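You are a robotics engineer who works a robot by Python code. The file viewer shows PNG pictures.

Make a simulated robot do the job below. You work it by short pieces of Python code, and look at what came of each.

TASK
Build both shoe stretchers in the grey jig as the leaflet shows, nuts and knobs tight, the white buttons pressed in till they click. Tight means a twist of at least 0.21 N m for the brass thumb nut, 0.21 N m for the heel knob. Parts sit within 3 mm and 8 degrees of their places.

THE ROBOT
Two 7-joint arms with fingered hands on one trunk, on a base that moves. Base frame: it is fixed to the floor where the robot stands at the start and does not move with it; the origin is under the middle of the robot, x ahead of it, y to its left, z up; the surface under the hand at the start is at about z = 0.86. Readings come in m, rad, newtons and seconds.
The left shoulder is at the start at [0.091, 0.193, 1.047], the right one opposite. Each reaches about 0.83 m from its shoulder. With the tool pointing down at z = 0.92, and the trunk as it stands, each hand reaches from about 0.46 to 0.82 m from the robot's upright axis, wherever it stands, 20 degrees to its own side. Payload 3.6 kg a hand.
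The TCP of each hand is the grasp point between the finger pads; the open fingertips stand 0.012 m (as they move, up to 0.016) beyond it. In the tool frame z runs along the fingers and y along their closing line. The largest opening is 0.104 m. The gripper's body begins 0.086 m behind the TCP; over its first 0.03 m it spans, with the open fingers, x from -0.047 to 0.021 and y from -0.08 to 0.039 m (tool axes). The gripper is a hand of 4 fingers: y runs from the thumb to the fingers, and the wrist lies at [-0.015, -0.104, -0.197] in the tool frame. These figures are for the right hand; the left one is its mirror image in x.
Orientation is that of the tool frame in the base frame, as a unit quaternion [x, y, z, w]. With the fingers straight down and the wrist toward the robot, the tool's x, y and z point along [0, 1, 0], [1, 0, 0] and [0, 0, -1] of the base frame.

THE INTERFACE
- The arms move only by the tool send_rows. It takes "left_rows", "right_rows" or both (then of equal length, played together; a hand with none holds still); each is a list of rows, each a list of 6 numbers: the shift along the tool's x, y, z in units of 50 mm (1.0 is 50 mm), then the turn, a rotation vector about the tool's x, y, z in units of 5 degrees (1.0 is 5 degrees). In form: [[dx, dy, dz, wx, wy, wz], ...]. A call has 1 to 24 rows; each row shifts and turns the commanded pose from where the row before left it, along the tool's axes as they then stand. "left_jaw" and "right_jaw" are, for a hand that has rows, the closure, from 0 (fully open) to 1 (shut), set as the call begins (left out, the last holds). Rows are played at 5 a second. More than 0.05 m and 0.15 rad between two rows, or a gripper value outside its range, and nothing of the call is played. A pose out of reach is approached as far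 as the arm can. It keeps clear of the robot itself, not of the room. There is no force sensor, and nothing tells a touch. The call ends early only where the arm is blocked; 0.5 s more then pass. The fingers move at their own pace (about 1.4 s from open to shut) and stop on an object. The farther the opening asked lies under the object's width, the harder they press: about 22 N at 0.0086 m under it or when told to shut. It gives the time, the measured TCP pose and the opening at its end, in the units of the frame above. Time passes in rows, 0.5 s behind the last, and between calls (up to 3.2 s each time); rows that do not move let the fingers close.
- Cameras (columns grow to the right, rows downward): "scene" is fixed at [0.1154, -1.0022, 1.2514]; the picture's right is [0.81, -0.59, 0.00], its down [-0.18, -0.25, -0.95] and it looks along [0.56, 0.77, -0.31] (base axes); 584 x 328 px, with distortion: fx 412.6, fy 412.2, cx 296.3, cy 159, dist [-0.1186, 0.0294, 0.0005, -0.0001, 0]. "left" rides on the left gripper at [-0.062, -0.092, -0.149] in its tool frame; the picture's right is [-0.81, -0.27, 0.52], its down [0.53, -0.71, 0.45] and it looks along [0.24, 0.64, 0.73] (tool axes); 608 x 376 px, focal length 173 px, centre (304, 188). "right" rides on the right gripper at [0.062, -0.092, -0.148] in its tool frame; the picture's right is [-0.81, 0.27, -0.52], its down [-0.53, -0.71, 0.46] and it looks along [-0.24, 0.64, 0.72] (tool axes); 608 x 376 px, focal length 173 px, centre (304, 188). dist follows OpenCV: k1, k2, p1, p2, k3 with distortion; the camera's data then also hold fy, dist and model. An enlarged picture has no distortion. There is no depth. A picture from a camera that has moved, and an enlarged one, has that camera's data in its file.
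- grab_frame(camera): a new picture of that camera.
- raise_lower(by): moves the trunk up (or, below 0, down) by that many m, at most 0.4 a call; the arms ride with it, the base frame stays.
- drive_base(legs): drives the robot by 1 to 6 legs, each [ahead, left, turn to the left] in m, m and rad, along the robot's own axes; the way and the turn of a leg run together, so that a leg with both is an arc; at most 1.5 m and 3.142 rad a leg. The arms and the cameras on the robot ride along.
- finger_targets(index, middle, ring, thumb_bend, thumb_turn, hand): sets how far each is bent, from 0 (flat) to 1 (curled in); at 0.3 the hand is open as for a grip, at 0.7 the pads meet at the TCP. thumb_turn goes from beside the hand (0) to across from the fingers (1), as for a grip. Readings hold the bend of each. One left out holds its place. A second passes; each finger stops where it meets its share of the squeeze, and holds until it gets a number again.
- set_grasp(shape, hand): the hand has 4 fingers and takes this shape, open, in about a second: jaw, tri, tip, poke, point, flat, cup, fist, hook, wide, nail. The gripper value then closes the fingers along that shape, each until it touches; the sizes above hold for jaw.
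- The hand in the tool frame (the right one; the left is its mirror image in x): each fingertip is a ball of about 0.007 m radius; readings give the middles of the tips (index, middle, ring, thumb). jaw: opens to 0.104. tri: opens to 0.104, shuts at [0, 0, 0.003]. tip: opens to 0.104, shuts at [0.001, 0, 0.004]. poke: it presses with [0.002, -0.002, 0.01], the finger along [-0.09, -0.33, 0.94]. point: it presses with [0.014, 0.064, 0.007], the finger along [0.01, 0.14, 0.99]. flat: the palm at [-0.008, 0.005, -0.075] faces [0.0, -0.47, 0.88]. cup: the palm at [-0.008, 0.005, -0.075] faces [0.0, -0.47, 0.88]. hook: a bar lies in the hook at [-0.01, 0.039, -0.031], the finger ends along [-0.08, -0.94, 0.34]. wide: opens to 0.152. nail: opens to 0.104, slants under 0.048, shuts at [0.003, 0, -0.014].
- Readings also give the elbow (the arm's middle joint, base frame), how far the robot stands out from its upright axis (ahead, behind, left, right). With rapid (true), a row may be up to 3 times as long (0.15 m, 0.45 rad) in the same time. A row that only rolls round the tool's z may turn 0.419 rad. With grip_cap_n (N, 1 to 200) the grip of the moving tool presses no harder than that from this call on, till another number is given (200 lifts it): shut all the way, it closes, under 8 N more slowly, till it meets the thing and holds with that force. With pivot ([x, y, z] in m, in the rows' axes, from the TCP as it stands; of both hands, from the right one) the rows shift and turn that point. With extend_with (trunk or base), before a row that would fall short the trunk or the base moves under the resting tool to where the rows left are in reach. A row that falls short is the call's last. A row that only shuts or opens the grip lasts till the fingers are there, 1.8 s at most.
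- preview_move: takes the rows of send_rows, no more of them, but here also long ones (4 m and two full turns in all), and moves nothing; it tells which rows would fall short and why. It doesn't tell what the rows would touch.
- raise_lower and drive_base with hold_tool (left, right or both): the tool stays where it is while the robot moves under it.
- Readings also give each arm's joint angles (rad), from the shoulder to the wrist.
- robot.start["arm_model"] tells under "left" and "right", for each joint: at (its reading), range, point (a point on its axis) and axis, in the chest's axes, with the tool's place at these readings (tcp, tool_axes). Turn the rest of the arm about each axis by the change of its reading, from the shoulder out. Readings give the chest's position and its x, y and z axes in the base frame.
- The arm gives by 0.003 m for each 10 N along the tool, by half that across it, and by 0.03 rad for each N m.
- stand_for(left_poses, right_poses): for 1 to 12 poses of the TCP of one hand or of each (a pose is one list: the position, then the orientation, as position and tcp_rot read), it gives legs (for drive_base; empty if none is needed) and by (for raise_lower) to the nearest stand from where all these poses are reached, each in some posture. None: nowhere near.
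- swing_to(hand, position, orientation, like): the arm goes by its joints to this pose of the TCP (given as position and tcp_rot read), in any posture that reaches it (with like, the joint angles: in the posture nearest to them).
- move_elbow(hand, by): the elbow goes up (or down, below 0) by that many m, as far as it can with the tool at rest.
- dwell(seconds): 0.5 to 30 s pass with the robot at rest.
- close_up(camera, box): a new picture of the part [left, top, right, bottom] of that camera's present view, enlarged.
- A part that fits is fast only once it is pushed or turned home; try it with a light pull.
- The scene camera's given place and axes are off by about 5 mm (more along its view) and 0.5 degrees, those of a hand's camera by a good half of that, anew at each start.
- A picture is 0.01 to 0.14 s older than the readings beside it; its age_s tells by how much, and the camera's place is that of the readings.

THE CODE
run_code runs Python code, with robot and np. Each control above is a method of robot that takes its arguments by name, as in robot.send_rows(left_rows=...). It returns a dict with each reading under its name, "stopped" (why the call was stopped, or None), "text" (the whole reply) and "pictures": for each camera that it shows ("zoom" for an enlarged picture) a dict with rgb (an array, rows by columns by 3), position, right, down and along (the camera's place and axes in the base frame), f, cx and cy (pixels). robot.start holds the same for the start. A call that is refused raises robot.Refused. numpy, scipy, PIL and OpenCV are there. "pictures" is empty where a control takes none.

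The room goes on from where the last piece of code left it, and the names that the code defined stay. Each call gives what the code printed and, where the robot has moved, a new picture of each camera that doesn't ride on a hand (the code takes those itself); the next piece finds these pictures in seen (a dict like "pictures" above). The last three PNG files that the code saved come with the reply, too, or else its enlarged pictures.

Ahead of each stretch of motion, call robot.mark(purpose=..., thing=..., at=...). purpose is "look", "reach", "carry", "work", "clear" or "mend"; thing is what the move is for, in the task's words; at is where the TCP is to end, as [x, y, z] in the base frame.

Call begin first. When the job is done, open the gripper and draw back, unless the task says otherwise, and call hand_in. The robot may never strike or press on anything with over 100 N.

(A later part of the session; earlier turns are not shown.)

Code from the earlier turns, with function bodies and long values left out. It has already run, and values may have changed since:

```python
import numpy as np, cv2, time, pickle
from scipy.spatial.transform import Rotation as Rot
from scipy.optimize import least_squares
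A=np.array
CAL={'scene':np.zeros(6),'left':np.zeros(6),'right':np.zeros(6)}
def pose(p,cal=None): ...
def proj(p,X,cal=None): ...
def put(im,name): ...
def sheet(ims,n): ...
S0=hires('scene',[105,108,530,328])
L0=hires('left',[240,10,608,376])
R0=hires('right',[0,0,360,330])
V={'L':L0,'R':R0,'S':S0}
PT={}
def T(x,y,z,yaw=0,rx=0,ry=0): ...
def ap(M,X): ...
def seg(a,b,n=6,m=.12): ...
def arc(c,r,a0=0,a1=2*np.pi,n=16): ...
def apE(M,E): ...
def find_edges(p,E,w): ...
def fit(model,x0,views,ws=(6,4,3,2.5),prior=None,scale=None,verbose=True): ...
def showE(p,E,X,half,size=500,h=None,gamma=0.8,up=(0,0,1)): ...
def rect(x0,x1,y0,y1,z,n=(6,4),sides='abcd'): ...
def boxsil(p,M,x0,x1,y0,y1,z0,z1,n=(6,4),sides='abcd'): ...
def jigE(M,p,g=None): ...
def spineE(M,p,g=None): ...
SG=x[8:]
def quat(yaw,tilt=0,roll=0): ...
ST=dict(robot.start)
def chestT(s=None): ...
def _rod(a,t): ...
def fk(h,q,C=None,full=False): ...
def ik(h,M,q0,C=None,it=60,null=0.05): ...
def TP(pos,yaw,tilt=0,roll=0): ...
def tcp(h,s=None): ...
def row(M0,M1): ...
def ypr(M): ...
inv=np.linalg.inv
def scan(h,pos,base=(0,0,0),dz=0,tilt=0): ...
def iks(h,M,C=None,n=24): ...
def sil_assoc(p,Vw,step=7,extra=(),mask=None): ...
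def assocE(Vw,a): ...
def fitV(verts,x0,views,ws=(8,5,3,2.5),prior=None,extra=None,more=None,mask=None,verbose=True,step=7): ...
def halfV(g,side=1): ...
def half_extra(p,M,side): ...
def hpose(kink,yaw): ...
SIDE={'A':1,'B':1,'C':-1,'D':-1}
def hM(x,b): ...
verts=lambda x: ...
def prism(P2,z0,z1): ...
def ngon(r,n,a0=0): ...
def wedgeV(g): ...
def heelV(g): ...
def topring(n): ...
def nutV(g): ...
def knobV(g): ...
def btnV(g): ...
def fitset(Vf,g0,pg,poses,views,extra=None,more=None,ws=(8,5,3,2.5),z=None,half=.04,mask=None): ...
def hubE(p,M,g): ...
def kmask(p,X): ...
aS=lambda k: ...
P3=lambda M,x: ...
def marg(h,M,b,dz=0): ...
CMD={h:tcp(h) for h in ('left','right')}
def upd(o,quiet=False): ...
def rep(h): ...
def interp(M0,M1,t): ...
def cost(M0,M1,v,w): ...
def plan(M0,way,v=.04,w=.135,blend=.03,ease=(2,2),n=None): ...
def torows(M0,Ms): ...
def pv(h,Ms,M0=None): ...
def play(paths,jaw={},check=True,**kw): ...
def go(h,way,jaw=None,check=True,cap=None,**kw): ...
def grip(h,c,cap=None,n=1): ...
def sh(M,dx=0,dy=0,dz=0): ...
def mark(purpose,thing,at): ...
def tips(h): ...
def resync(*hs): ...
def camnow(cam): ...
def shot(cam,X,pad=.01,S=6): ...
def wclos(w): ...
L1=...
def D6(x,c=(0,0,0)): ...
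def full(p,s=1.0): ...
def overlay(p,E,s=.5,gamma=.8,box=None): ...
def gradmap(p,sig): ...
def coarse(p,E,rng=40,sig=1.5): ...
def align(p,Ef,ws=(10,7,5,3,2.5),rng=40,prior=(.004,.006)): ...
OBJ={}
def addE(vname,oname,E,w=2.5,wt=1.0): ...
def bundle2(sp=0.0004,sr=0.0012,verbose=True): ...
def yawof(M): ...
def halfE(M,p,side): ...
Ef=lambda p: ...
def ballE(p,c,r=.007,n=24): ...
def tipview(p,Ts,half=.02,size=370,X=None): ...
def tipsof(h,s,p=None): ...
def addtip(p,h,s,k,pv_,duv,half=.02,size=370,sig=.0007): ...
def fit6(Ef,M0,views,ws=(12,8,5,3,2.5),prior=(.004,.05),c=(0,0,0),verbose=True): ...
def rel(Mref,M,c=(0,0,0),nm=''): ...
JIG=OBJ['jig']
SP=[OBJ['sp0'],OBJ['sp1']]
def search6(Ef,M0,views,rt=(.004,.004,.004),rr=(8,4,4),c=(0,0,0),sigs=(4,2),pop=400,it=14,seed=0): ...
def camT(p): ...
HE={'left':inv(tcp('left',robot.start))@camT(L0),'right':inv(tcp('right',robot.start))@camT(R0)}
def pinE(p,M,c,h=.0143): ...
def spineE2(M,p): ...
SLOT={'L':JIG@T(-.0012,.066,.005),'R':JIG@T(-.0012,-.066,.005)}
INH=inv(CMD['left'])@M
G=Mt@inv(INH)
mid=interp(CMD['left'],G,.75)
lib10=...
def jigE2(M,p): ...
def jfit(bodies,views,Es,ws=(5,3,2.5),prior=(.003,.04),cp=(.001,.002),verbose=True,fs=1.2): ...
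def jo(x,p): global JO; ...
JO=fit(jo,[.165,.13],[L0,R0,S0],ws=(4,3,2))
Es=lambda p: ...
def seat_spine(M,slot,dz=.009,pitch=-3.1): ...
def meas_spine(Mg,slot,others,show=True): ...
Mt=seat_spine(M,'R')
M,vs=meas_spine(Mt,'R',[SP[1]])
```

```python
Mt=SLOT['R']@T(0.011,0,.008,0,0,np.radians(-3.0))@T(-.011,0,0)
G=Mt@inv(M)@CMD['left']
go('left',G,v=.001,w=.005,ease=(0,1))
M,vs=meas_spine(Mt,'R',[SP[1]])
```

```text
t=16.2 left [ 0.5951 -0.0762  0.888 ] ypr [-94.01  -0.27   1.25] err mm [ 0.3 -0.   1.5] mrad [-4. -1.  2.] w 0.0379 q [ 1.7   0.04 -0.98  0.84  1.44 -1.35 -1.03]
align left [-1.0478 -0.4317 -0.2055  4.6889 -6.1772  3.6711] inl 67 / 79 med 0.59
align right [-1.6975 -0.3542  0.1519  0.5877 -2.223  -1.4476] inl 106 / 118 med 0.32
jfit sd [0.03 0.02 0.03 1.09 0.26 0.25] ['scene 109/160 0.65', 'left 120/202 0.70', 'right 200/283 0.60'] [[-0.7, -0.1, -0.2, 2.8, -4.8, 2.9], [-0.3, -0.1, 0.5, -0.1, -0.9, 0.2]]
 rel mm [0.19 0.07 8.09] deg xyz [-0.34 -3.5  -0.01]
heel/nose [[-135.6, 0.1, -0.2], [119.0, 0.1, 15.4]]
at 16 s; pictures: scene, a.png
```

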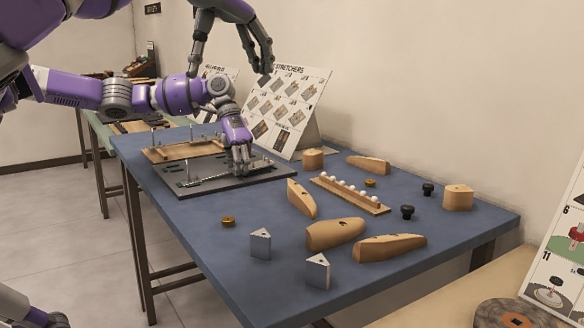

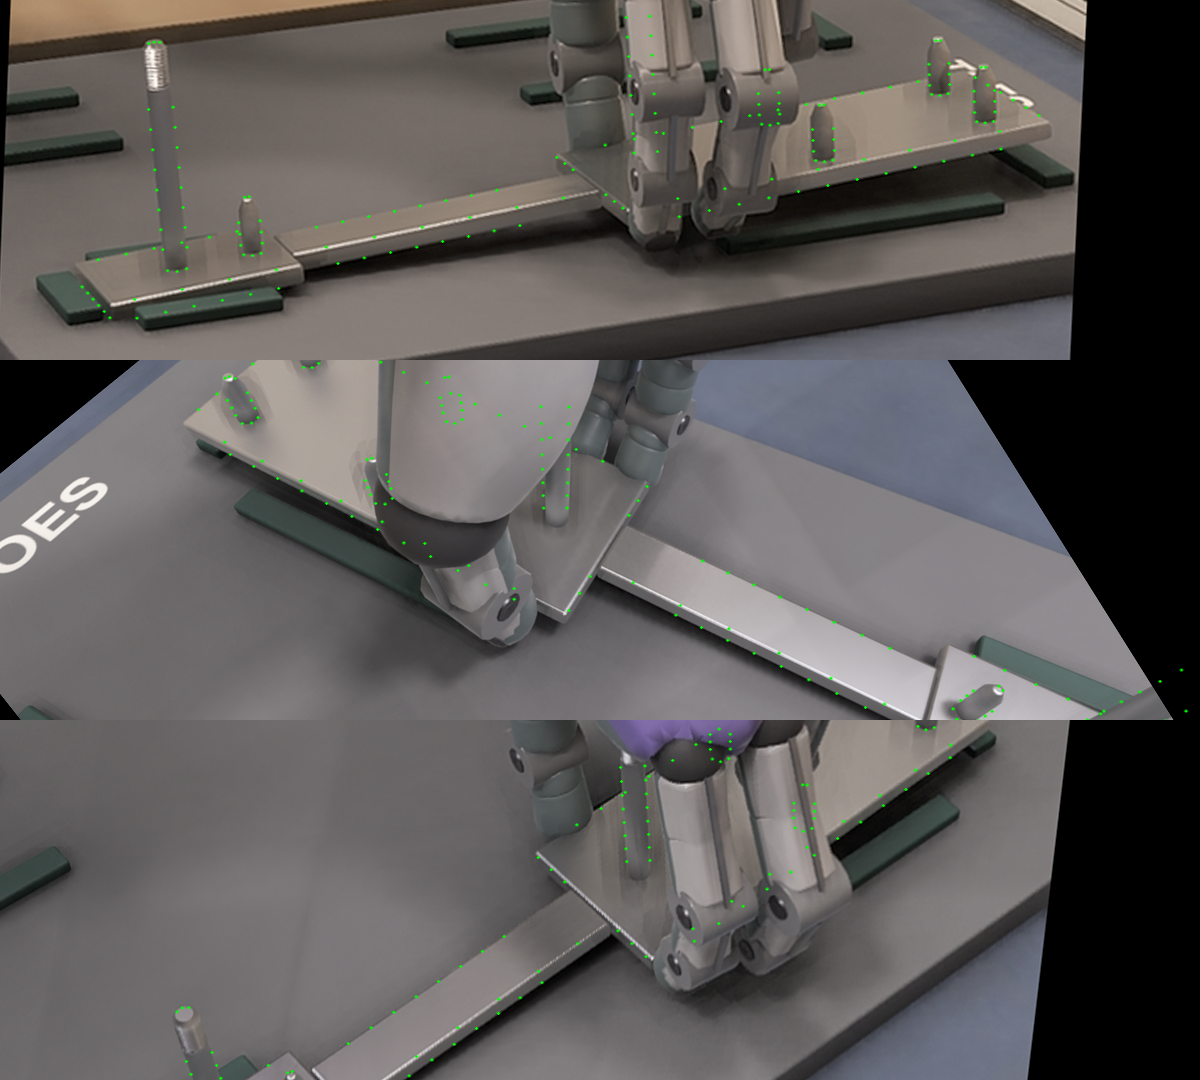

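```python
mark('clear','first spine',CMD['left'])
grip('left',wclos(.066),n=1)
M,vs=meas_spine(SLOT['R'],'R',[SP[1]])
```

```text
t=17.6 left [ 0.5935 -0.0775  0.8869] ypr [-94.01  -0.27   1.14] err mm [-1.3 -1.3  0.4] mrad [-4.  1.  2.] w 0.0684 q [ 1.7   0.04 -0.98  0.84  1.44 -1.35 -1.03]
align left [-0.0703 -0.019  -0.599  -1.9582 -1.1199  2.2882] inl 61 / 72 med 0.41
align right [-1.4017 -0.6638  0.0414  1.0714 -1.9672 -1.0037] inl 93 / 114 med 0.31
jfit sd [0.03 0.02 0.03 1.06 0.26 0.26] ['scene 125/170 0.57', 'left 113/189 0.68', 'right 170/261 0.70'] [[0.0, -0.2, -0.5, -1.3, -1.0, 2.2], [-0.5, -0.2, 0.3, 0.1, -1.2, 0.3]]
 rel mm [ 0.38 -0.66 -0.4 ] deg xyz [-0.27 -0.03 -0.03]
heel/nose [[-135.6, -0.6, -0.5], [119.4, -0.7, -0.3]]
at 18 s; pictures: scene, a.png
```

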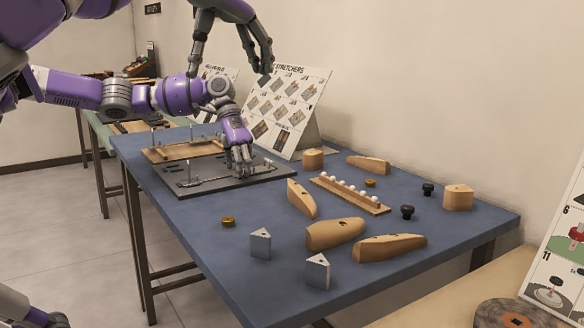

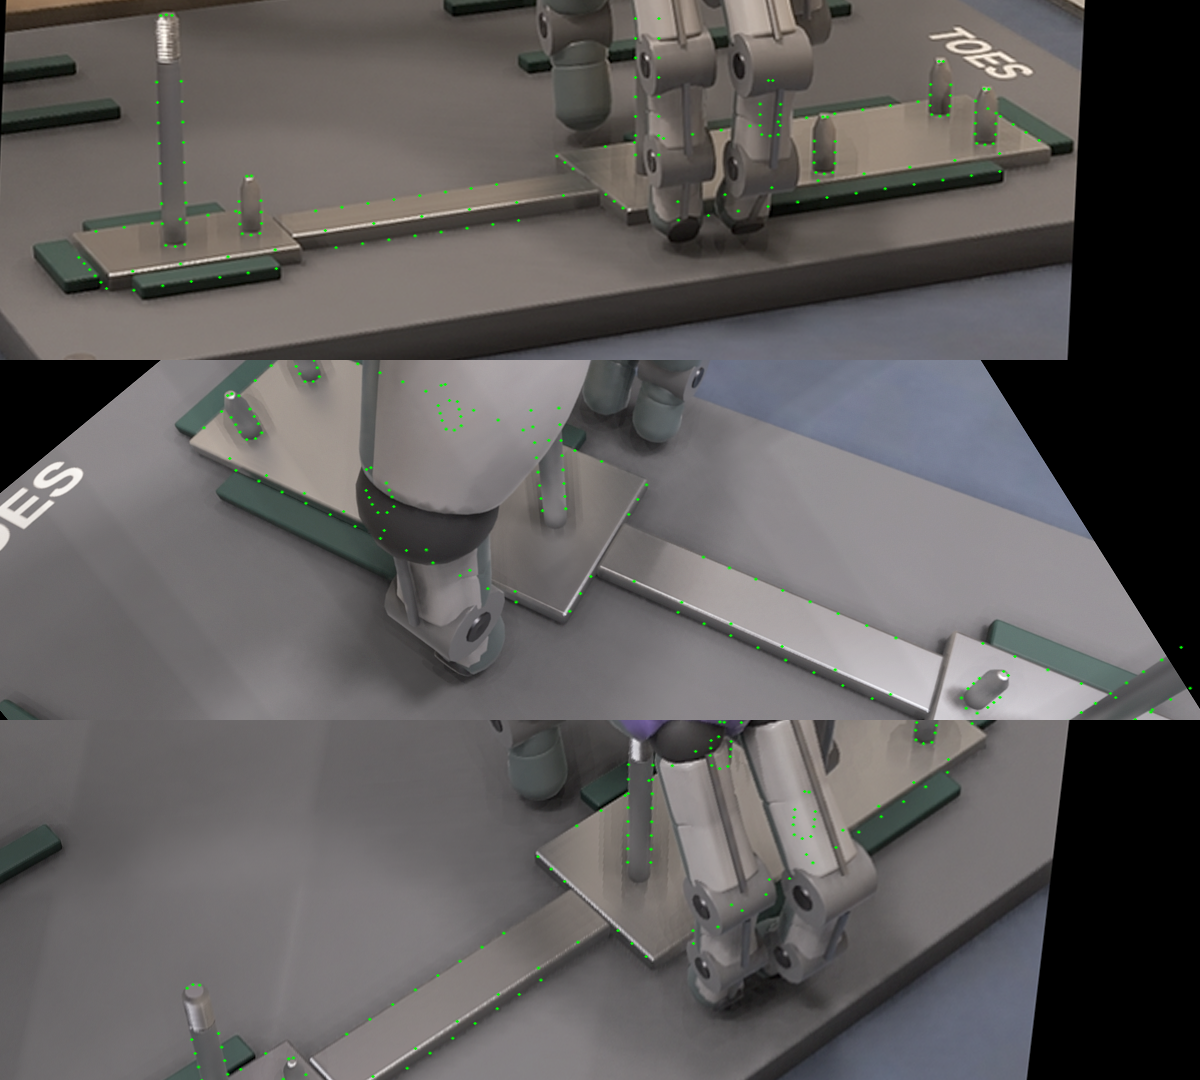

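```python
SPN={'R':M.copy()}
G=TP(ap(SP[1],[.0132,-.0008,.0026]),yawof(SP[1])-90)
mark('reach','second spine',G)
up=sh(CMD['left'],dz=.095)
go('left',[up,sh(G,dz=.09),G],blend=[.025,.03],v=.045,ease=(2,5))
print(ap(inv(SP[1]),tips('left'))*1000)
grip('left',1.0)
Mg=sh(SLOT['L'],dz=.016); G2=Mg@inv(SP[1])@G
mark('carry','second spine',sh(G2,dz=-.008))
u=sh(G,dz=.026); mid=interp(u,G2,.8); mid[2,3]=u[2,3]
go('left',[u,mid,G2],v=.025,blend=[.012,.03],ease=(4,5))
M,vs=meas_spine(Mg,'L',[SPN['R']])
```

```text
t=21.0 left [0.614  0.2752 0.8877] ypr [-93.09  -0.11  -0.12] err mm [-1.   0.4  0.8] mrad [2. 2. 2.] w 0.0685 q [ 1.78  0.48 -0.82  0.46  1.54 -1.7  -1.71]
[[  3.5634 -40.2145  -0.3851]
 [ 20.464  -40.4753  -0.4204]
 [ 37.0781   6.6465  59.6371]
 [ 12.1771  40.7045   0.2542]]
t=22.9 left [0.6139 0.275  0.8878] ypr [-93.21  -0.23  -0.01] err mm [-1.1  0.2  0.9] mrad [ 4. -0.  0.] w 0.0391 q [ 1.78  0.48 -0.82  0.46  1.54 -1.7  -1.71]
t=26.4 left [0.6025 0.0551 0.8955] ypr [-93.09   0.35  -0.11] err mm [-0.1 -0.8  0. ] mrad [-6.  2.  3.] w 0.037 q [ 1.66  0.32 -0.9   0.98  1.54 -1.47 -1.13]
align left [ 0.0038 -0.6267  0.4092  3.3001  0.967  -0.2508] inl 114 / 141 med 0.65
align right [-1.0299 -0.5343  0.4785  0.5476 -0.9447 -1.046 ] inl 196 / 245 med 0.34
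jfit sd [0.03 0.03 0.03 0.99 0.23 0.22] ['scene 113/161 0.31', 'left 181/269 0.61', 'right 267/379 0.44'] [[-0.2, 0.3, 0.1, 0.9, 1.5, 0.5], [-0.9, -0.2, 0.1, 0.1, -1.5, -0.6]]
 rel mm [ 1.53  0.62 13.89] deg xyz [-0.36 -1.04 -1.08]
heel/nose [[-134.4, 3.2, 11.4], [120.5, -1.6, 16.0]]
at 26 s; pictures: scene, a.png
```

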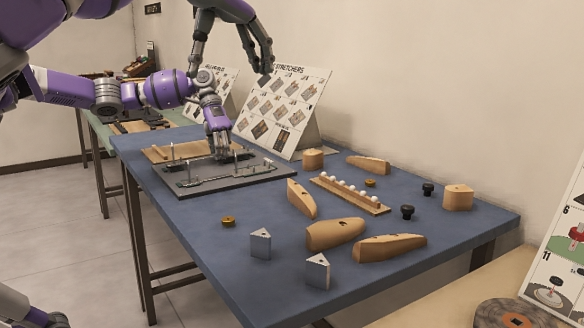

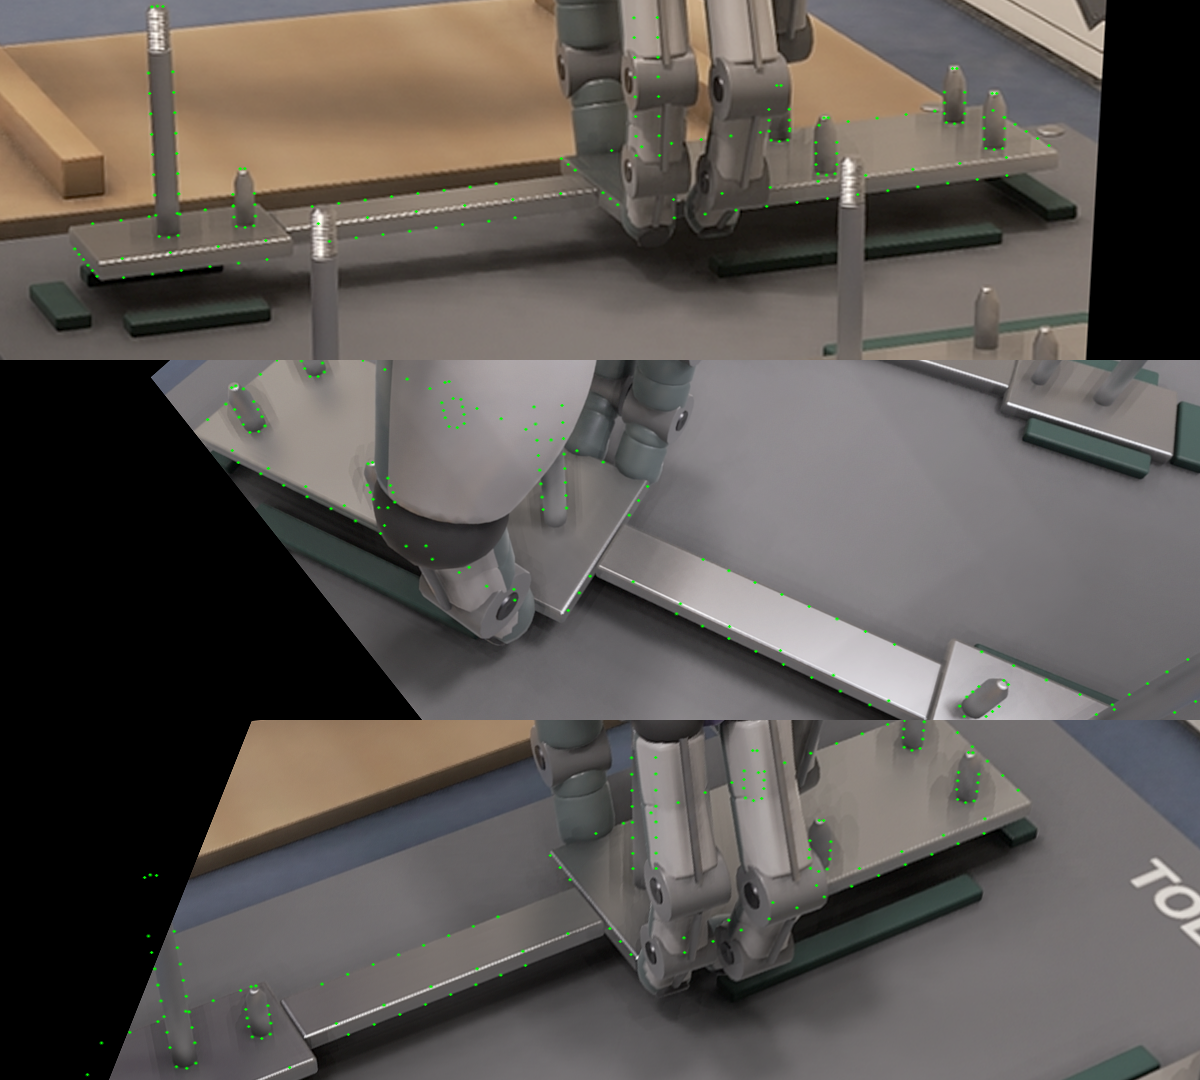

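```python
Mt=seat_spine(M,'L',dz=.0082,pitch=-3.0)
M,vs=meas_spine(Mt,'L',[SPN['R']])
```

```text
t=27.7 left [0.6001 0.0537 0.8888] ypr [-92.06  -0.26   1.6 ] err mm [-0.9 -1.9 -0.8] mrad [-1.  6.  2.] w 0.037 q [ 1.63  0.34 -0.91  1.05  1.51 -1.44 -1.1 ]
align left [-0.2864 -0.1568 -1.3907  1.4984 -2.5249  2.8925] inl 114 / 149 med 0.39
align right [-0.969  -0.8033  0.2939  1.1714 -1.1003 -0.8586] inl 190 / 238 med 0.34
jfit sd [0.02 0.02 0.03 1.06 0.24 0.21] ['scene 100/159 0.64', 'left 177/269 0.54', 'right 258/383 0.58'] [[0.4, -0.1, -1.3, 1.7, -1.4, 1.0], [-0.5, -0.3, 0.6, -0.0, -0.5, -0.4]]
 rel mm [-0.38 -0.3   9.11] deg xyz [ 0.39 -2.3   1.02]
heel/nose [[-136.2, -2.7, 3.6], [118.5, 1.8, 13.9]]
at 28 s; pictures: scene, a.png
```

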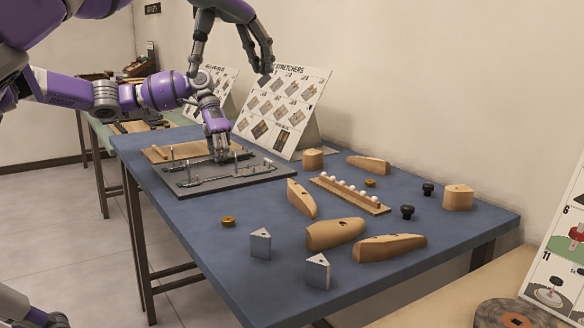

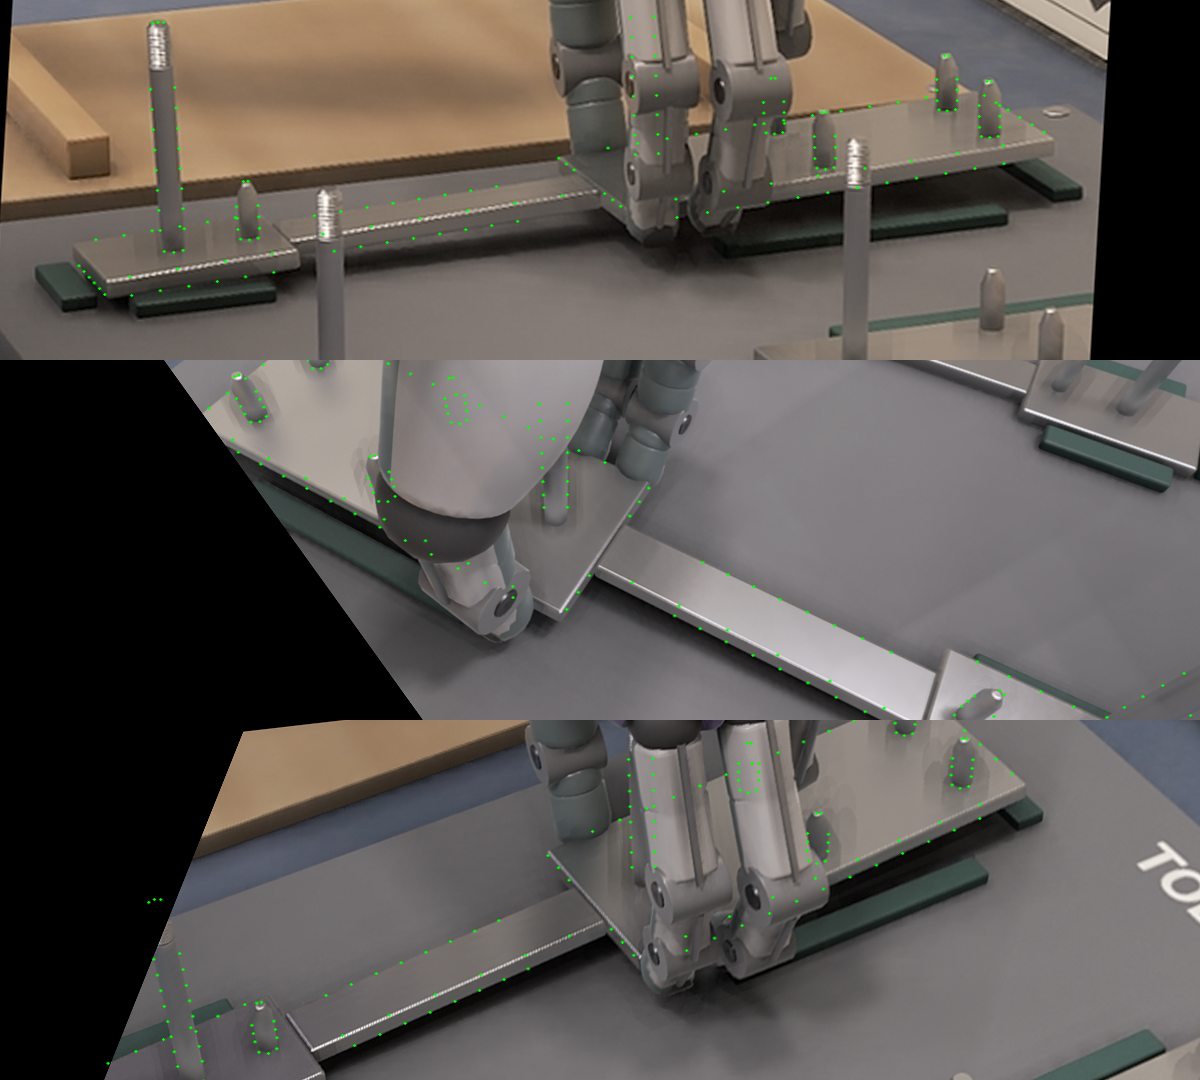

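```python
G=SLOT['L']@T(.011,0.0001,-.0004,np.radians(-.85))@T(-.011,0,0)@inv(SLOT['L'])@CMD['left']
go('left',G,v=.001,w=.004,ease=(1,1))
M,vs=meas_spine(Mt,'L',[SPN['R']])
```

```text
t=28.8 left [0.6006 0.0539 0.8883] ypr [-92.63  -0.5    1.82] err mm [-0.4 -1.8 -0.9] mrad [3. 2. 7.] w 0.037 q [ 1.63  0.34 -0.91  1.04  1.51 -1.44 -1.1 ]
align left [-0.4518 -1.1585 -0.8503  1.4147 -1.8806 -1.898 ] inl 114 / 149 med 0.64
align right [-0.8503 -0.7847  0.4185  0.9507 -0.7265 -0.82  ] inl 188 / 239 med 0.32
jfit sd [0.02 0.03 0.03 1.05 0.24 0.22] ['scene 101/163 0.59', 'left 164/276 0.68', 'right 272/391 0.47'] [[-0.7, -0.6, -1.3, -0.9, -1.9, -0.9], [-0.8, -0.6, 0.2, 0.8, -1.0, -0.6]]
 rel mm [ 0.01 -0.28  8.41] deg xyz [ 0.71 -1.93  0.48]
heel/nose [[-135.9, -1.4, 3.8], [118.9, 0.7, 12.4]]
at 29 s; pictures: scene, a.png
```

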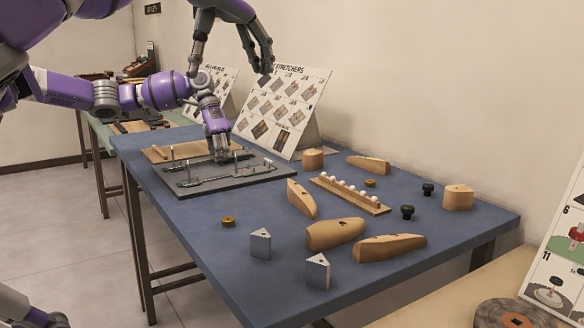

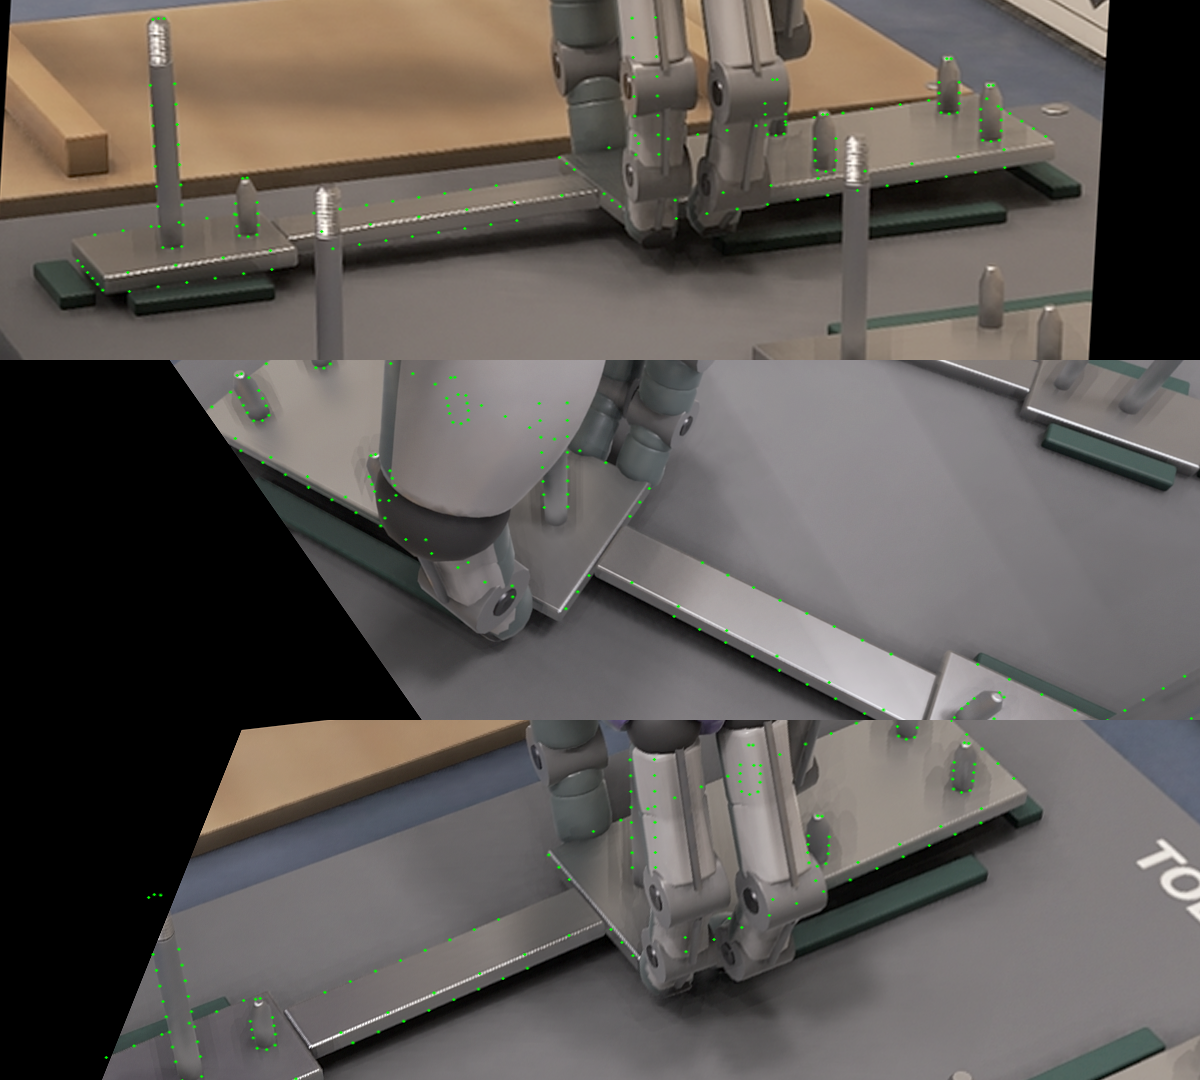

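```python
G=SLOT['L']@T(.011,0.0003,-.0005,np.radians(-.55),0,np.radians(-.5))@T(-.011,0,0)@inv(SLOT['L'])@CMD['left']
go('left',G,v=.001,w=.005,ease=(1,1))
M,vs=meas_spine(Mt,'L',[SPN['R']])
```

```text
t=29.9 left [0.6001 0.0564 0.8884] ypr [-93.2   -0.4    2.17] err mm [-0.8  0.4 -0.3] mrad [2. 5. 6.] w 0.037 q [ 1.63  0.34 -0.91  1.05  1.51 -1.44 -1.12]
align left [ 0.7095 -1.1703 -1.6802 -0.758  -1.4149 -1.1141] inl 121 / 153 med 0.44
align right [-0.8459 -0.8385  0.568   0.839  -0.689  -0.6504] inl 195 / 244 med 0.35
jfit sd [0.02 0.03 0.03 1.05 0.24 0.22] ['scene 108/166 0.53', 'left 170/281 0.72', 'right 258/390 0.57'] [[0.7, -1.2, -1.6, -0.5, -1.2, -1.1], [-0.8, -0.7, 0.5, 0.7, -0.8, -0.4]]
 rel mm [-0.48  0.46  7.67] deg xyz [ 0.48 -3.36  0.01]
heel/nose [[-136.2, 0.5, -0.3], [118.3, 0.5, 14.6]]
at 30 s; pictures: scene, a.png
```

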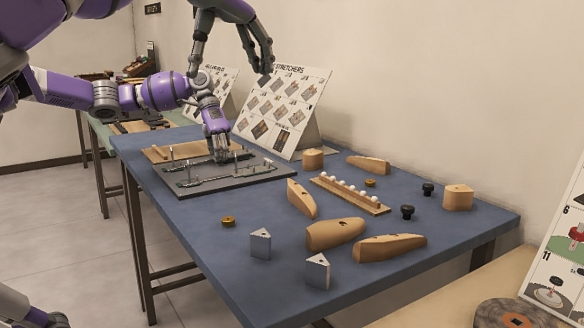

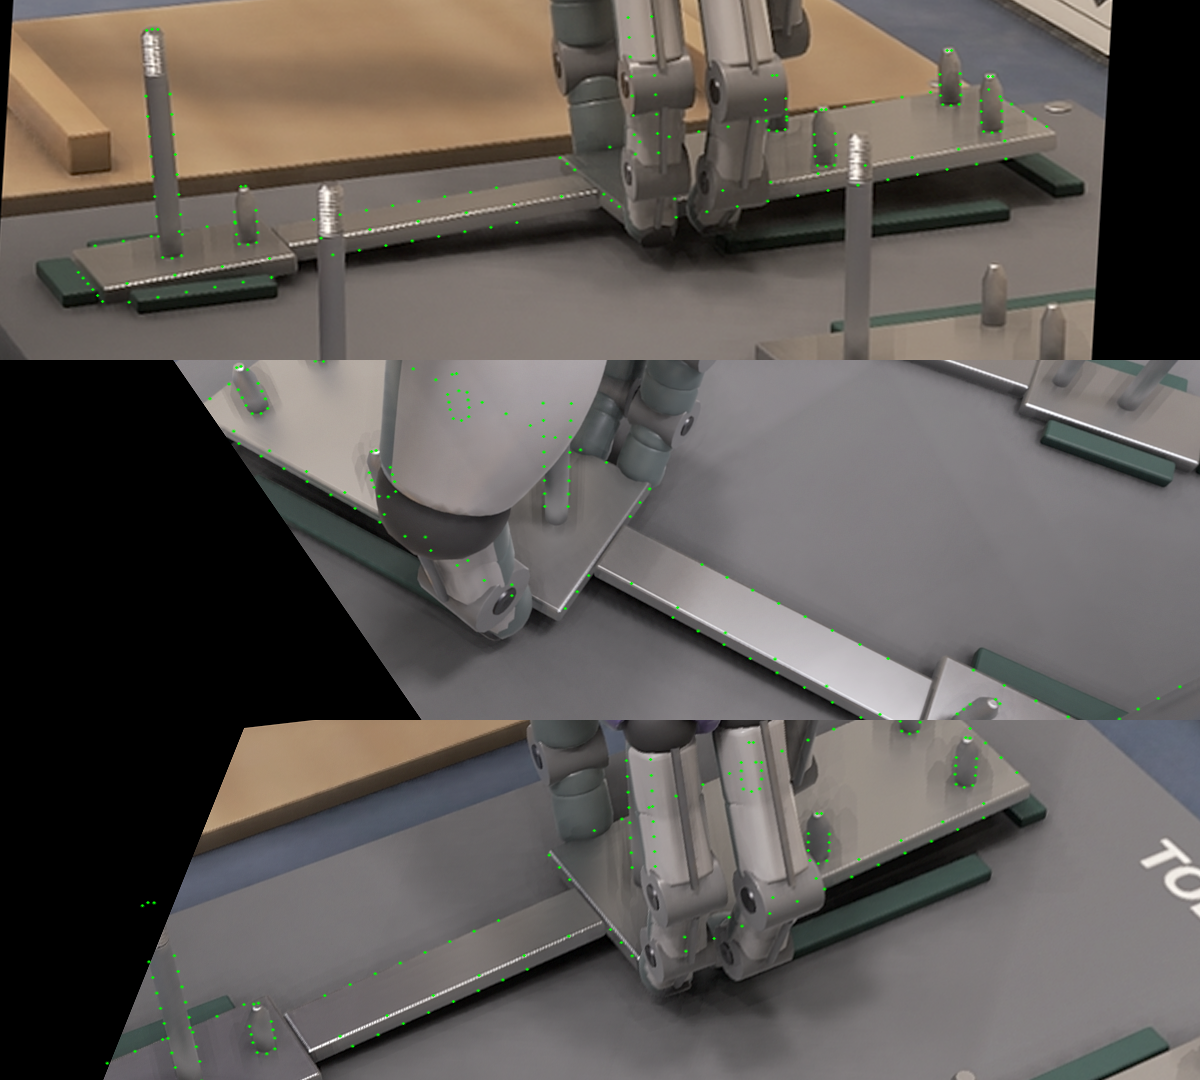

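```python
PARK=TP([.45,.40,1.02],-25)
mark('clear','second spine',PARK)
grip('left',wclos(.066),n=1)
up=sh(CMD['left'],dz=.11)
go('left',[up,PARK],blend=.035,v=.045,ease=(2,3))
Es=lambda p:jigE2(JIG,p)
S=shot('scene',ap(JIG,[[-.14,.09,0.07],[.125,.09,0.03],[-.14,-.09,0],[.125,-.09,0]]),.01)
Rh=shot('right',ap(JIG,[[-.16,.13,0],[-.16,-.13,0],[.16,-.13,0],[.16,.13,0.03]])); align(Rh,Es,rng=8,prior=(.001,.002))
Lh=shot('left',ap(JIG,[[-.16,.13,0],[-.16,-.13,0],[.16,-.13,0],[.16,.13,0.03]])); align(Lh,Es,rng=15,prior=(.001,.002))
vs=[S,Lh,Rh]
Ms=jfit([(spineE2,sh(SLOT['L'],dz=-.0004),np.zeros(3)),(spineE2,SPN['R'],np.zeros(3))],vs,Es)
for k,M in zip('LR',Ms): rel(SLOT[k],M); SPN[k]=M
put(sheet([showE(p,np.concatenate([spineE2(M,p) for M in Ms]),JIG[:3,3],.19,1200,h=560) for p in vs[:2]],1),'a.png')
```

```text
t=31.4 left [0.6002 0.0561 0.8888] ypr [-93.67  -0.07   2.29] err mm [-0.7  0.1  0.1] mrad [-4.  3. -2.] w 0.0671 q [ 1.63  0.34 -0.91  1.04  1.51 -1.44 -1.13]
t=34.6 left [0.4472 0.4012 1.02  ] ypr [-25.01   0.18   0.29] err mm [-2.8  1.2  0. ] mrad [ 3. -5. -0.] w 0.0666 q [ 1.19  1.7  -0.6   1.91  1.82 -0.99 -0.21]
align right [-0.8134 -0.8638  0.6229  0.7964 -0.8029 -0.4954] inl 118 / 143 med 0.26
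align left [-3.5064  0.5219 -0.6768  0.8625 -2.3202  2.9037] inl 127 / 134 med 0.33
jfit sd [0.03 0.03 0.03 1.13 0.26 0.33] ['scene 260/341 0.32', 'left 343/469 0.43', 'right 326/476 0.48'] [[-0.6, 0.6, -1.3, -0.5, -0.0, 0.3], [-0.5, -0.5, 0.5, 0.5, -0.7, -0.3]]
 rel mm [-0.25  0.47  1.74] deg xyz [ 4.83 -0.23  0.45]
 rel mm [ 0.22 -0.8  -0.31] deg xyz [-0.08  0.    0.  ]
at 35 s; pictures: scene, a.png
```

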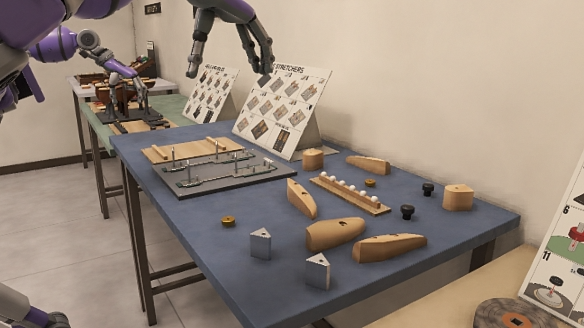

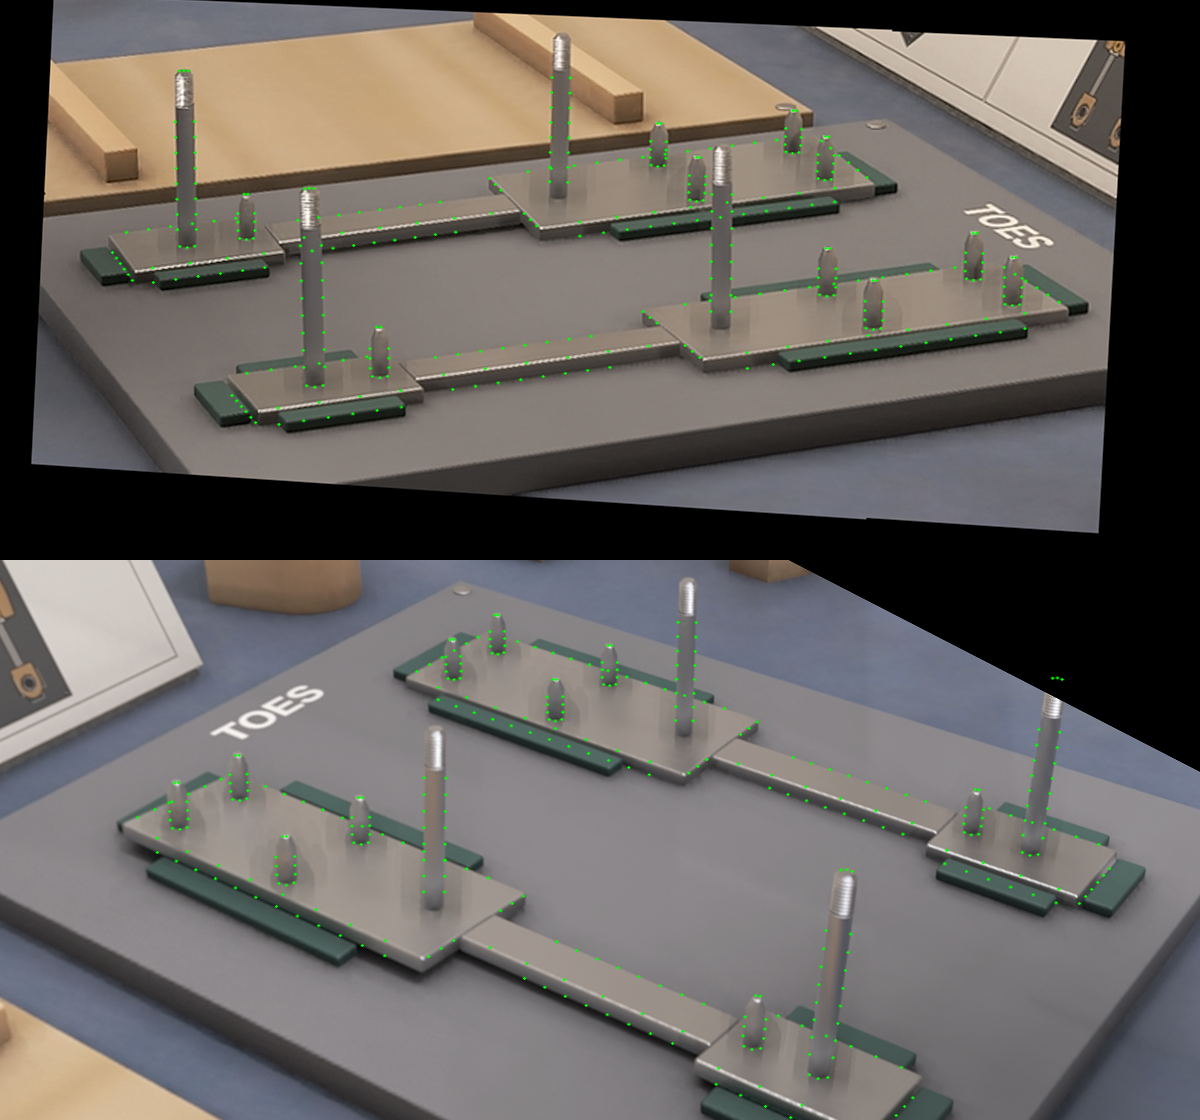

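```python
th=A(ST['left_fingertips'][3]); print(th)
def thumb_at(X,yaw,tilt):
    M=TP([0,0,0],yaw,tilt); M[:3,3]=A(X)-M[:3,:3]@th; return M
JL=JIG@T(0,.066,0)
P0=thumb_at(ap(JL,[.110,.039,.0092]),-93.3,6); P1=thumb_at(ap(JL,[.110,.0300,.0092]),-93.3,6)
print(ap(inv(JL)@P1,ST['left_fingertips'])*1000)
mark('mend','second spine',P1)
go('left',[sh(P0,dz=.085),P0],blend=.035,v=.045,ease=(2,5))
go('left',P1,v=.002,ease=(0,1))
S=shot('scene',ap(JIG,[[-.14,.09,0.07],[.125,.09,0.03],[-.14,.04,0],[.125,.04,0]]),.01)
Rh=shot('right',ap(JIG,[[-.16,.13,0],[-.16,-.13,0],[.16,-.13,0],[.16,.13,0.03]])); align(Rh,Es,rng=8,prior=(.001,.002))
vs=[S,Rh]; M=search6(spineE2,SLOT['L'],vs,rt=(.001,)*3,rr=(3,.5,.5),sigs=(3,1.5)); M,=jfit([(spineE2,M,np.zeros(3))],vs,Es); rel(SLOT['L'],M)
put(sheet([showE(p,spineE2(M,p),M[:3,3],.155,1200,h=400) for p in vs],1),'a.png')
```

```text
[-0.0007 -0.04    0.0023]
[[101.6524 -49.4833  16.3479]
 [119.4521 -50.0226  16.1019]
 [134.8841   3.4955  70.002 ]
 [110.      30.       9.2   ]]
Traceback (most recent call last):
  File "code42", line 9, in <module>
    go('left',[sh(P0,dz=.085),P0],blend=.035,v=.045,ease=(2,5))
    ~~^^^^^^^^^^^^^^^^^^^^^^^^^^^^^^^^^^^^^^^^^^^^^^^^^^^^^^^^^
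RuntimeError: left hand would fall short: row 10, 11, 12, 15 (row 10: the arm is stretched; short by 0.018 m and 0.052 rad; no clear posture reaches the last pose from here; it does with the base 0.1 m ahead and 0.0 to the left; with extend_with the robot looks for a place from which the rows are in reach)
left fingertips at the last pose, as now bent (base frame): [[0.69, 0.01, 0.888], [0.708, 0.009, 0.888], [0.727, 0.061, 0.942], [0.703, 0.09, 0.881]]
at 35 s; pictures: scene
```

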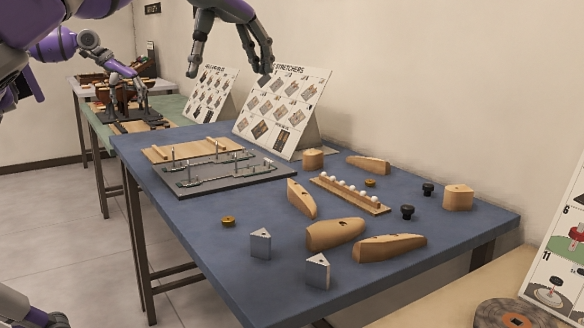

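```python
def drive(dx,dy,dth=0,**kw):
    b0=A(ST['robot x, y, heading']); o=upd(robot.drive_base(legs=[[dx,dy,dth]],**kw)); print(b0,'->',ST['robot x, y, heading'],ST['chest position'],ST['chest axes'][0],ST['chest axes'][1])
    old={h:CMD[h].copy() for h in CMD}; resync()
    for h in CMD: print(h,CMD[h][:3,3],(CMD[h][:3,3]-old[h][:3,3]),ypr(CMD[h])-ypr(old[h]))
    return o
mark('mend','second spine',P1)
o=drive(.12,-.10)
Rh=shot('right',np.concatenate([ap(JIG,[[0,.13,0],[-.05,-.13,0],[.16,-.13,0],[.16,.13,0.03]]),ap(OBJ['hA'],[[0,0,0],[.15,0,0]]),ap(OBJ['hC'],[[0,0,0],[.15,0,0]])]))
Lh=shot('left',ap(JIG,[[-.16,.13,0],[-.16,-.13,0],[.16,-.13,0],[.16,.13,0.03]]))
EsR=lambda p:np.concatenate([jigE2(JIG,p),spineE(SPN['R'],p)]+[halfE(OBJ['h'+k],p,SIDE[k]) for k in 'ACD'])
EsL=lambda p:np.concatenate([jigE2(JIG,p),spineE(SPN['R'],p),spineE(SPN['L'],p)])
align(Rh,EsR,rng=30); align(Lh,EsL,rng=30)
put(overlay(Rh,EsR(Rh),.55),'a.png')
```

```text
[0.0021 0.0003 0.002 ] -> [0.123, -0.0998, 0.003] [0.1756, -0.0995, 1.1714] [0.8771, -0.0013, -0.4803] [0.0017, 1.0, 0.0004]
left [0.5689 0.2993 1.0192] [ 0.1189 -0.1007 -0.0008] [-0.1633  0.1229  0.1935]
right [ 0.5376 -0.5021  1.1827] [ 0.1187 -0.0998  0.0002] [-0.081  -0.0809 -0.081 ]
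align right [-0.5304 -0.4356 -0.1989  0.9036 -1.9762 -0.4817] inl 589 / 610 med 0.19
align left [-0.297   0.2016 -0.8927 -0.4787 -1.5439  0.9845] inl 304 / 358 med 0.42
at 36 s; pictures: scene, a.png
```

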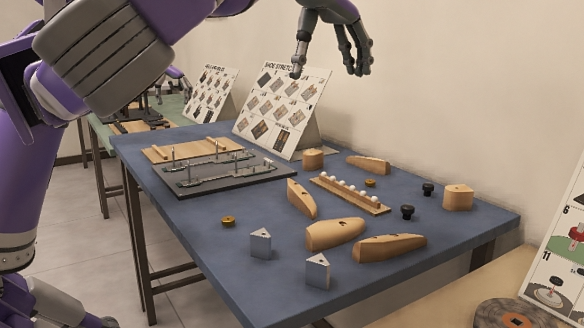

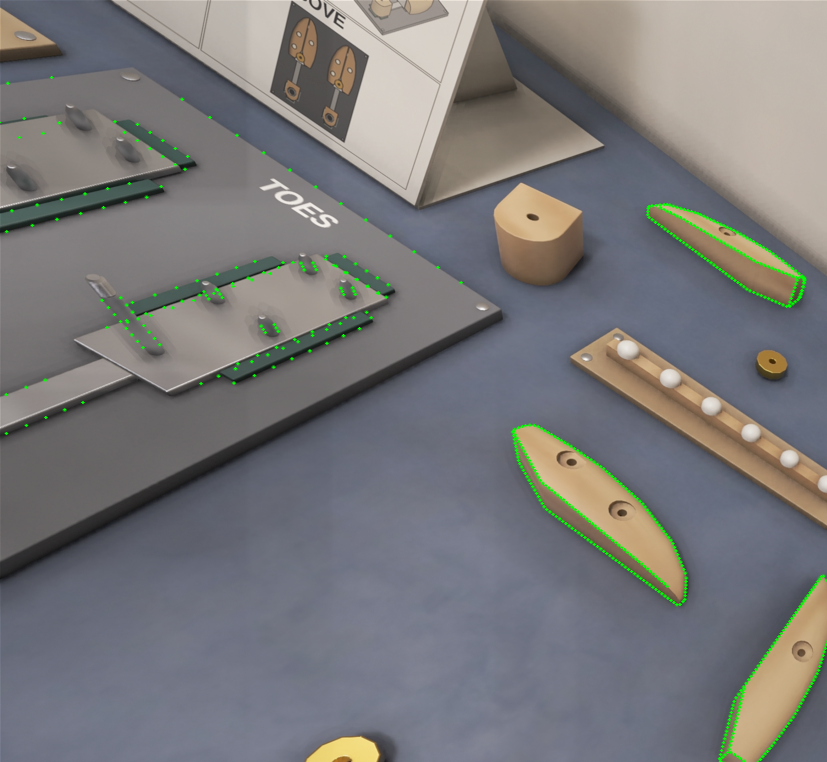

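```python
OBJ['spR']=SPN['R']=T(*SPN['R'][:3,3],np.radians(yawof(SPN['R'])))
V['R2']=Rh; V['L2']=Lh
for v in ('R2','L2'): addE(v,'jig',jigE(JIG,V[v])); addE(v,'spR',spineE(SPN['R'],V[v]))
for k in 'ACD': addE('R2','h'+k,halfE(OBJ['h'+k],Rh,SIDE[k]))
S3=shot('scene',ap(JIG,[[-.14,.09,0.07],[.125,.09,0.03],[-.14,-.09,0],[.125,-.09,0]]),.01); V['S3']=S3; addE('S3','spR',spineE(SPN['R'],S3))
OLD={k:v.copy() for k,v in OBJ.items()}; OLDPT={k:v.copy() for k,v in PT.items()}
bundle2(sp=.0007,sr=.0015)
for k in OBJ: print(k,((OBJ[k][:3,3]-OLD[k][:3,3])*1000).round(1),OBJ[k][:3,3],yawof(OBJ[k]).round(2))
dJ=OBJ['jig']@inv(JIG); JIG=OBJ['jig']; SPN={'R':OBJ['spR'],'L':dJ@SPN['L']}
SLOT={'L':JIG@T(-.0012,.066,.0047),'R':JIG@T(-.0012,-.066,.0047)}
def poseT(p): P,R=pose(p); M=np.eye(4); M[:3,:3]=R; M[:3,3]=P; return M
HEs={'left':[inv(p['tcp'])@camT(p) for p in (L1,Lh)]+[HE['left']],'right':[inv(p['tcp'])@camT(p) for p in (Rh,vs[2])]+[HE['right']]}
for h in HEs: print(h,A([m[:3,3] for m in HEs[h]]))
def tcpvis(p):
    h=p['cam']; H=np.eye(4); H[:3,:3]=Rot.from_matrix([m[:3,:3] for m in HEs[h]]).mean().as_matrix(); H[:3,3]=np.mean([m[:3,3] for m in HEs[h]],0)
    return poseT(p)@inv(H@D6(CAL[h]))
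for p in (Lh,Rh): rel(CMD[p['cam']],tcpvis(p),nm=p['cam'])
```

```text
cost 484.0 3654
scene [ 2.68  0.27  5.07 -1.38  1.16 -6.  ] sd [1.2 0.6 0.6 0.3 1.1 0.4]
left [-1.15  2.74 -0.87  1.28  0.47  0.48] sd [0.4 0.4 0.4 1.  1.  1.2]
right [ 2.41 -0.1   7.44  3.27 -2.02  2.  ] sd [0.5 0.4 0.5 1.1 1.2 1.3]
{'L': [-0.1, 0.4, -1.2, 0.2, 1.2, -0.4], 'R': [0.0, -0.2, 0.7, -0.3, 0.4, 0.0], 'L1': [0.4, 0.0, 0.4, -0.3, 1.3, 0.2], 'R2': [-0.3, -0.3, 0.2, 0.3, -0.9, -0.2], 'L2': [-0.1, 0.1, -0.2, 0.9, -1.0, 0.7]}
jig [ 0.587  -0.0084  0.8719] -3.27 sd [0.43 0.44 0.48 1.14]
jig [0.  0.1 0.1] [ 0.587  -0.0084  0.8719] -3.27
sp0 [0.  0.1 0.1] [0.5973 0.1965 0.8845] -3.24
sp1 [0.  0.1 0.1] [0.6019 0.2765 0.8845] -3.23
hA [ 0.   0.  -0.1] [ 0.6326 -0.2353  0.8597] -99.05
hB [-0.  -0.1 -0.1] [ 0.5704 -0.581   0.8601] -5.3
hC [ 0.1 -0.  -0.1] [ 0.5296 -0.4539  0.8599] -3.4
hD [ 0.1  0.1 -0.1] [ 0.9254 -0.2849  0.8597] 86.58
spR [ 0.1  0.3 -0. ] [ 0.5822 -0.0748  0.8766] -3.3
left [[-0.0608 -0.0928 -0.149 ]
 [-0.0607 -0.0923 -0.1499]
 [-0.0619 -0.0928 -0.1507]]
right [[ 0.0629 -0.0928 -0.1485]
 [ 0.0625 -0.0945 -0.148 ]
 [ 0.0626 -0.0945 -0.148 ]]
left rel mm [ 0.74 -0.01  0.15] deg xyz [0.06 0.11 0.02]
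right rel mm [-0.16  0.8  -0.55] deg xyz [ 0.01 -0.01  0.01]
at 36 s; pictures: 512_zoom.png, 513_zoom.png
```

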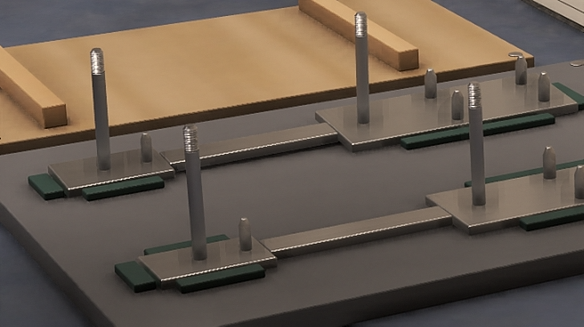

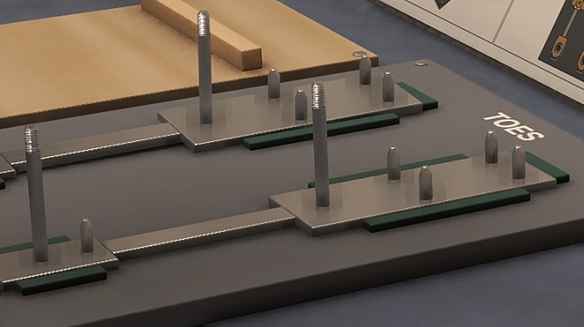

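```python
CMD['left']=tcpvis(Lh); CMD['right']=tcpvis(Rh)
JL=JIG@T(0,.066,0)
P0=thumb_at(ap(JL,[.110,.039,.0092]),-93.3,6); P1=thumb_at(ap(JL,[.110,.0295,.0092]),-93.3,6)
mark('mend','second spine',P1)
go('left',[sh(P0,dz=.075),P0],blend=.035,v=.045,ease=(2,5))
go('left',P1,v=.003,ease=(0,1))
def chkL():
    S=shot('scene',ap(JIG,[[-.14,.09,0.07],[.125,.09,0.03],[-.14,.04,0],[.125,.04,0]]),.01)
    Rh=shot('right',ap(JIG,[[0,.13,0],[-.05,-.13,0],[.16,-.13,0],[.16,.13,0.03]])); align(Rh,EsR,rng=8,prior=(.001,.002))
    vs=[S,Rh]; M=search6(spineE2,SLOT['L'],vs,rt=(.001,)*3,rr=(3,.5,.5),sigs=(3,1.5)); M,=jfit([(spineE2,M,np.zeros(3))],vs,EsR); rel(SLOT['L'],M)
    put(sheet([showE(p,spineE2(M,p),M[:3,3],.155,1200,h=400) for p in vs[:1]],1),'a.png'); return M
M=chkL(); print(ap(inv(JL),tips('left'))*1000)
```

```text
t=39.6 left [0.7024 0.0505 0.8875] ypr [-93.33   6.08  -0.05] err mm [ 1.2 -0.1 -0.1] mrad [-1.  1. -1.] w 0.0666 q [ 1.55  0.54 -0.78  1.08  1.66 -1.54 -1.27]
t=40.6 left [0.7013 0.0405 0.8891] ypr [-93.33   6.08  -0.05] err mm [ 0.6 -0.6  1.5] mrad [-1.  1. -1.] w 0.0666 q [ 1.54  0.53 -0.78  1.09  1.66 -1.53 -1.25]
align right [-1.0435 -0.8139 -0.3044  1.0889 -2.2307 -1.2155] inl 112 / 129 med 0.27
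jfit sd [0.09 0.24 0.1  1.85 0.53 1.35] ['scene 137/171 0.34', 'right 123/176 0.50'] [[-0.4, -0.6, 0.4, 0.5, -0.7, -1.4]]
 rel mm [-0.54 -0.75  0.31] deg xyz [0.11 0.05 0.05]
[[102.3007 -50.5867  17.9124]
 [120.0998 -51.1363  17.6507]
 [135.6115   2.4495  71.4606]
 [110.6863  28.8817  10.644 ]]
at 41 s; pictures: scene, a.png
```

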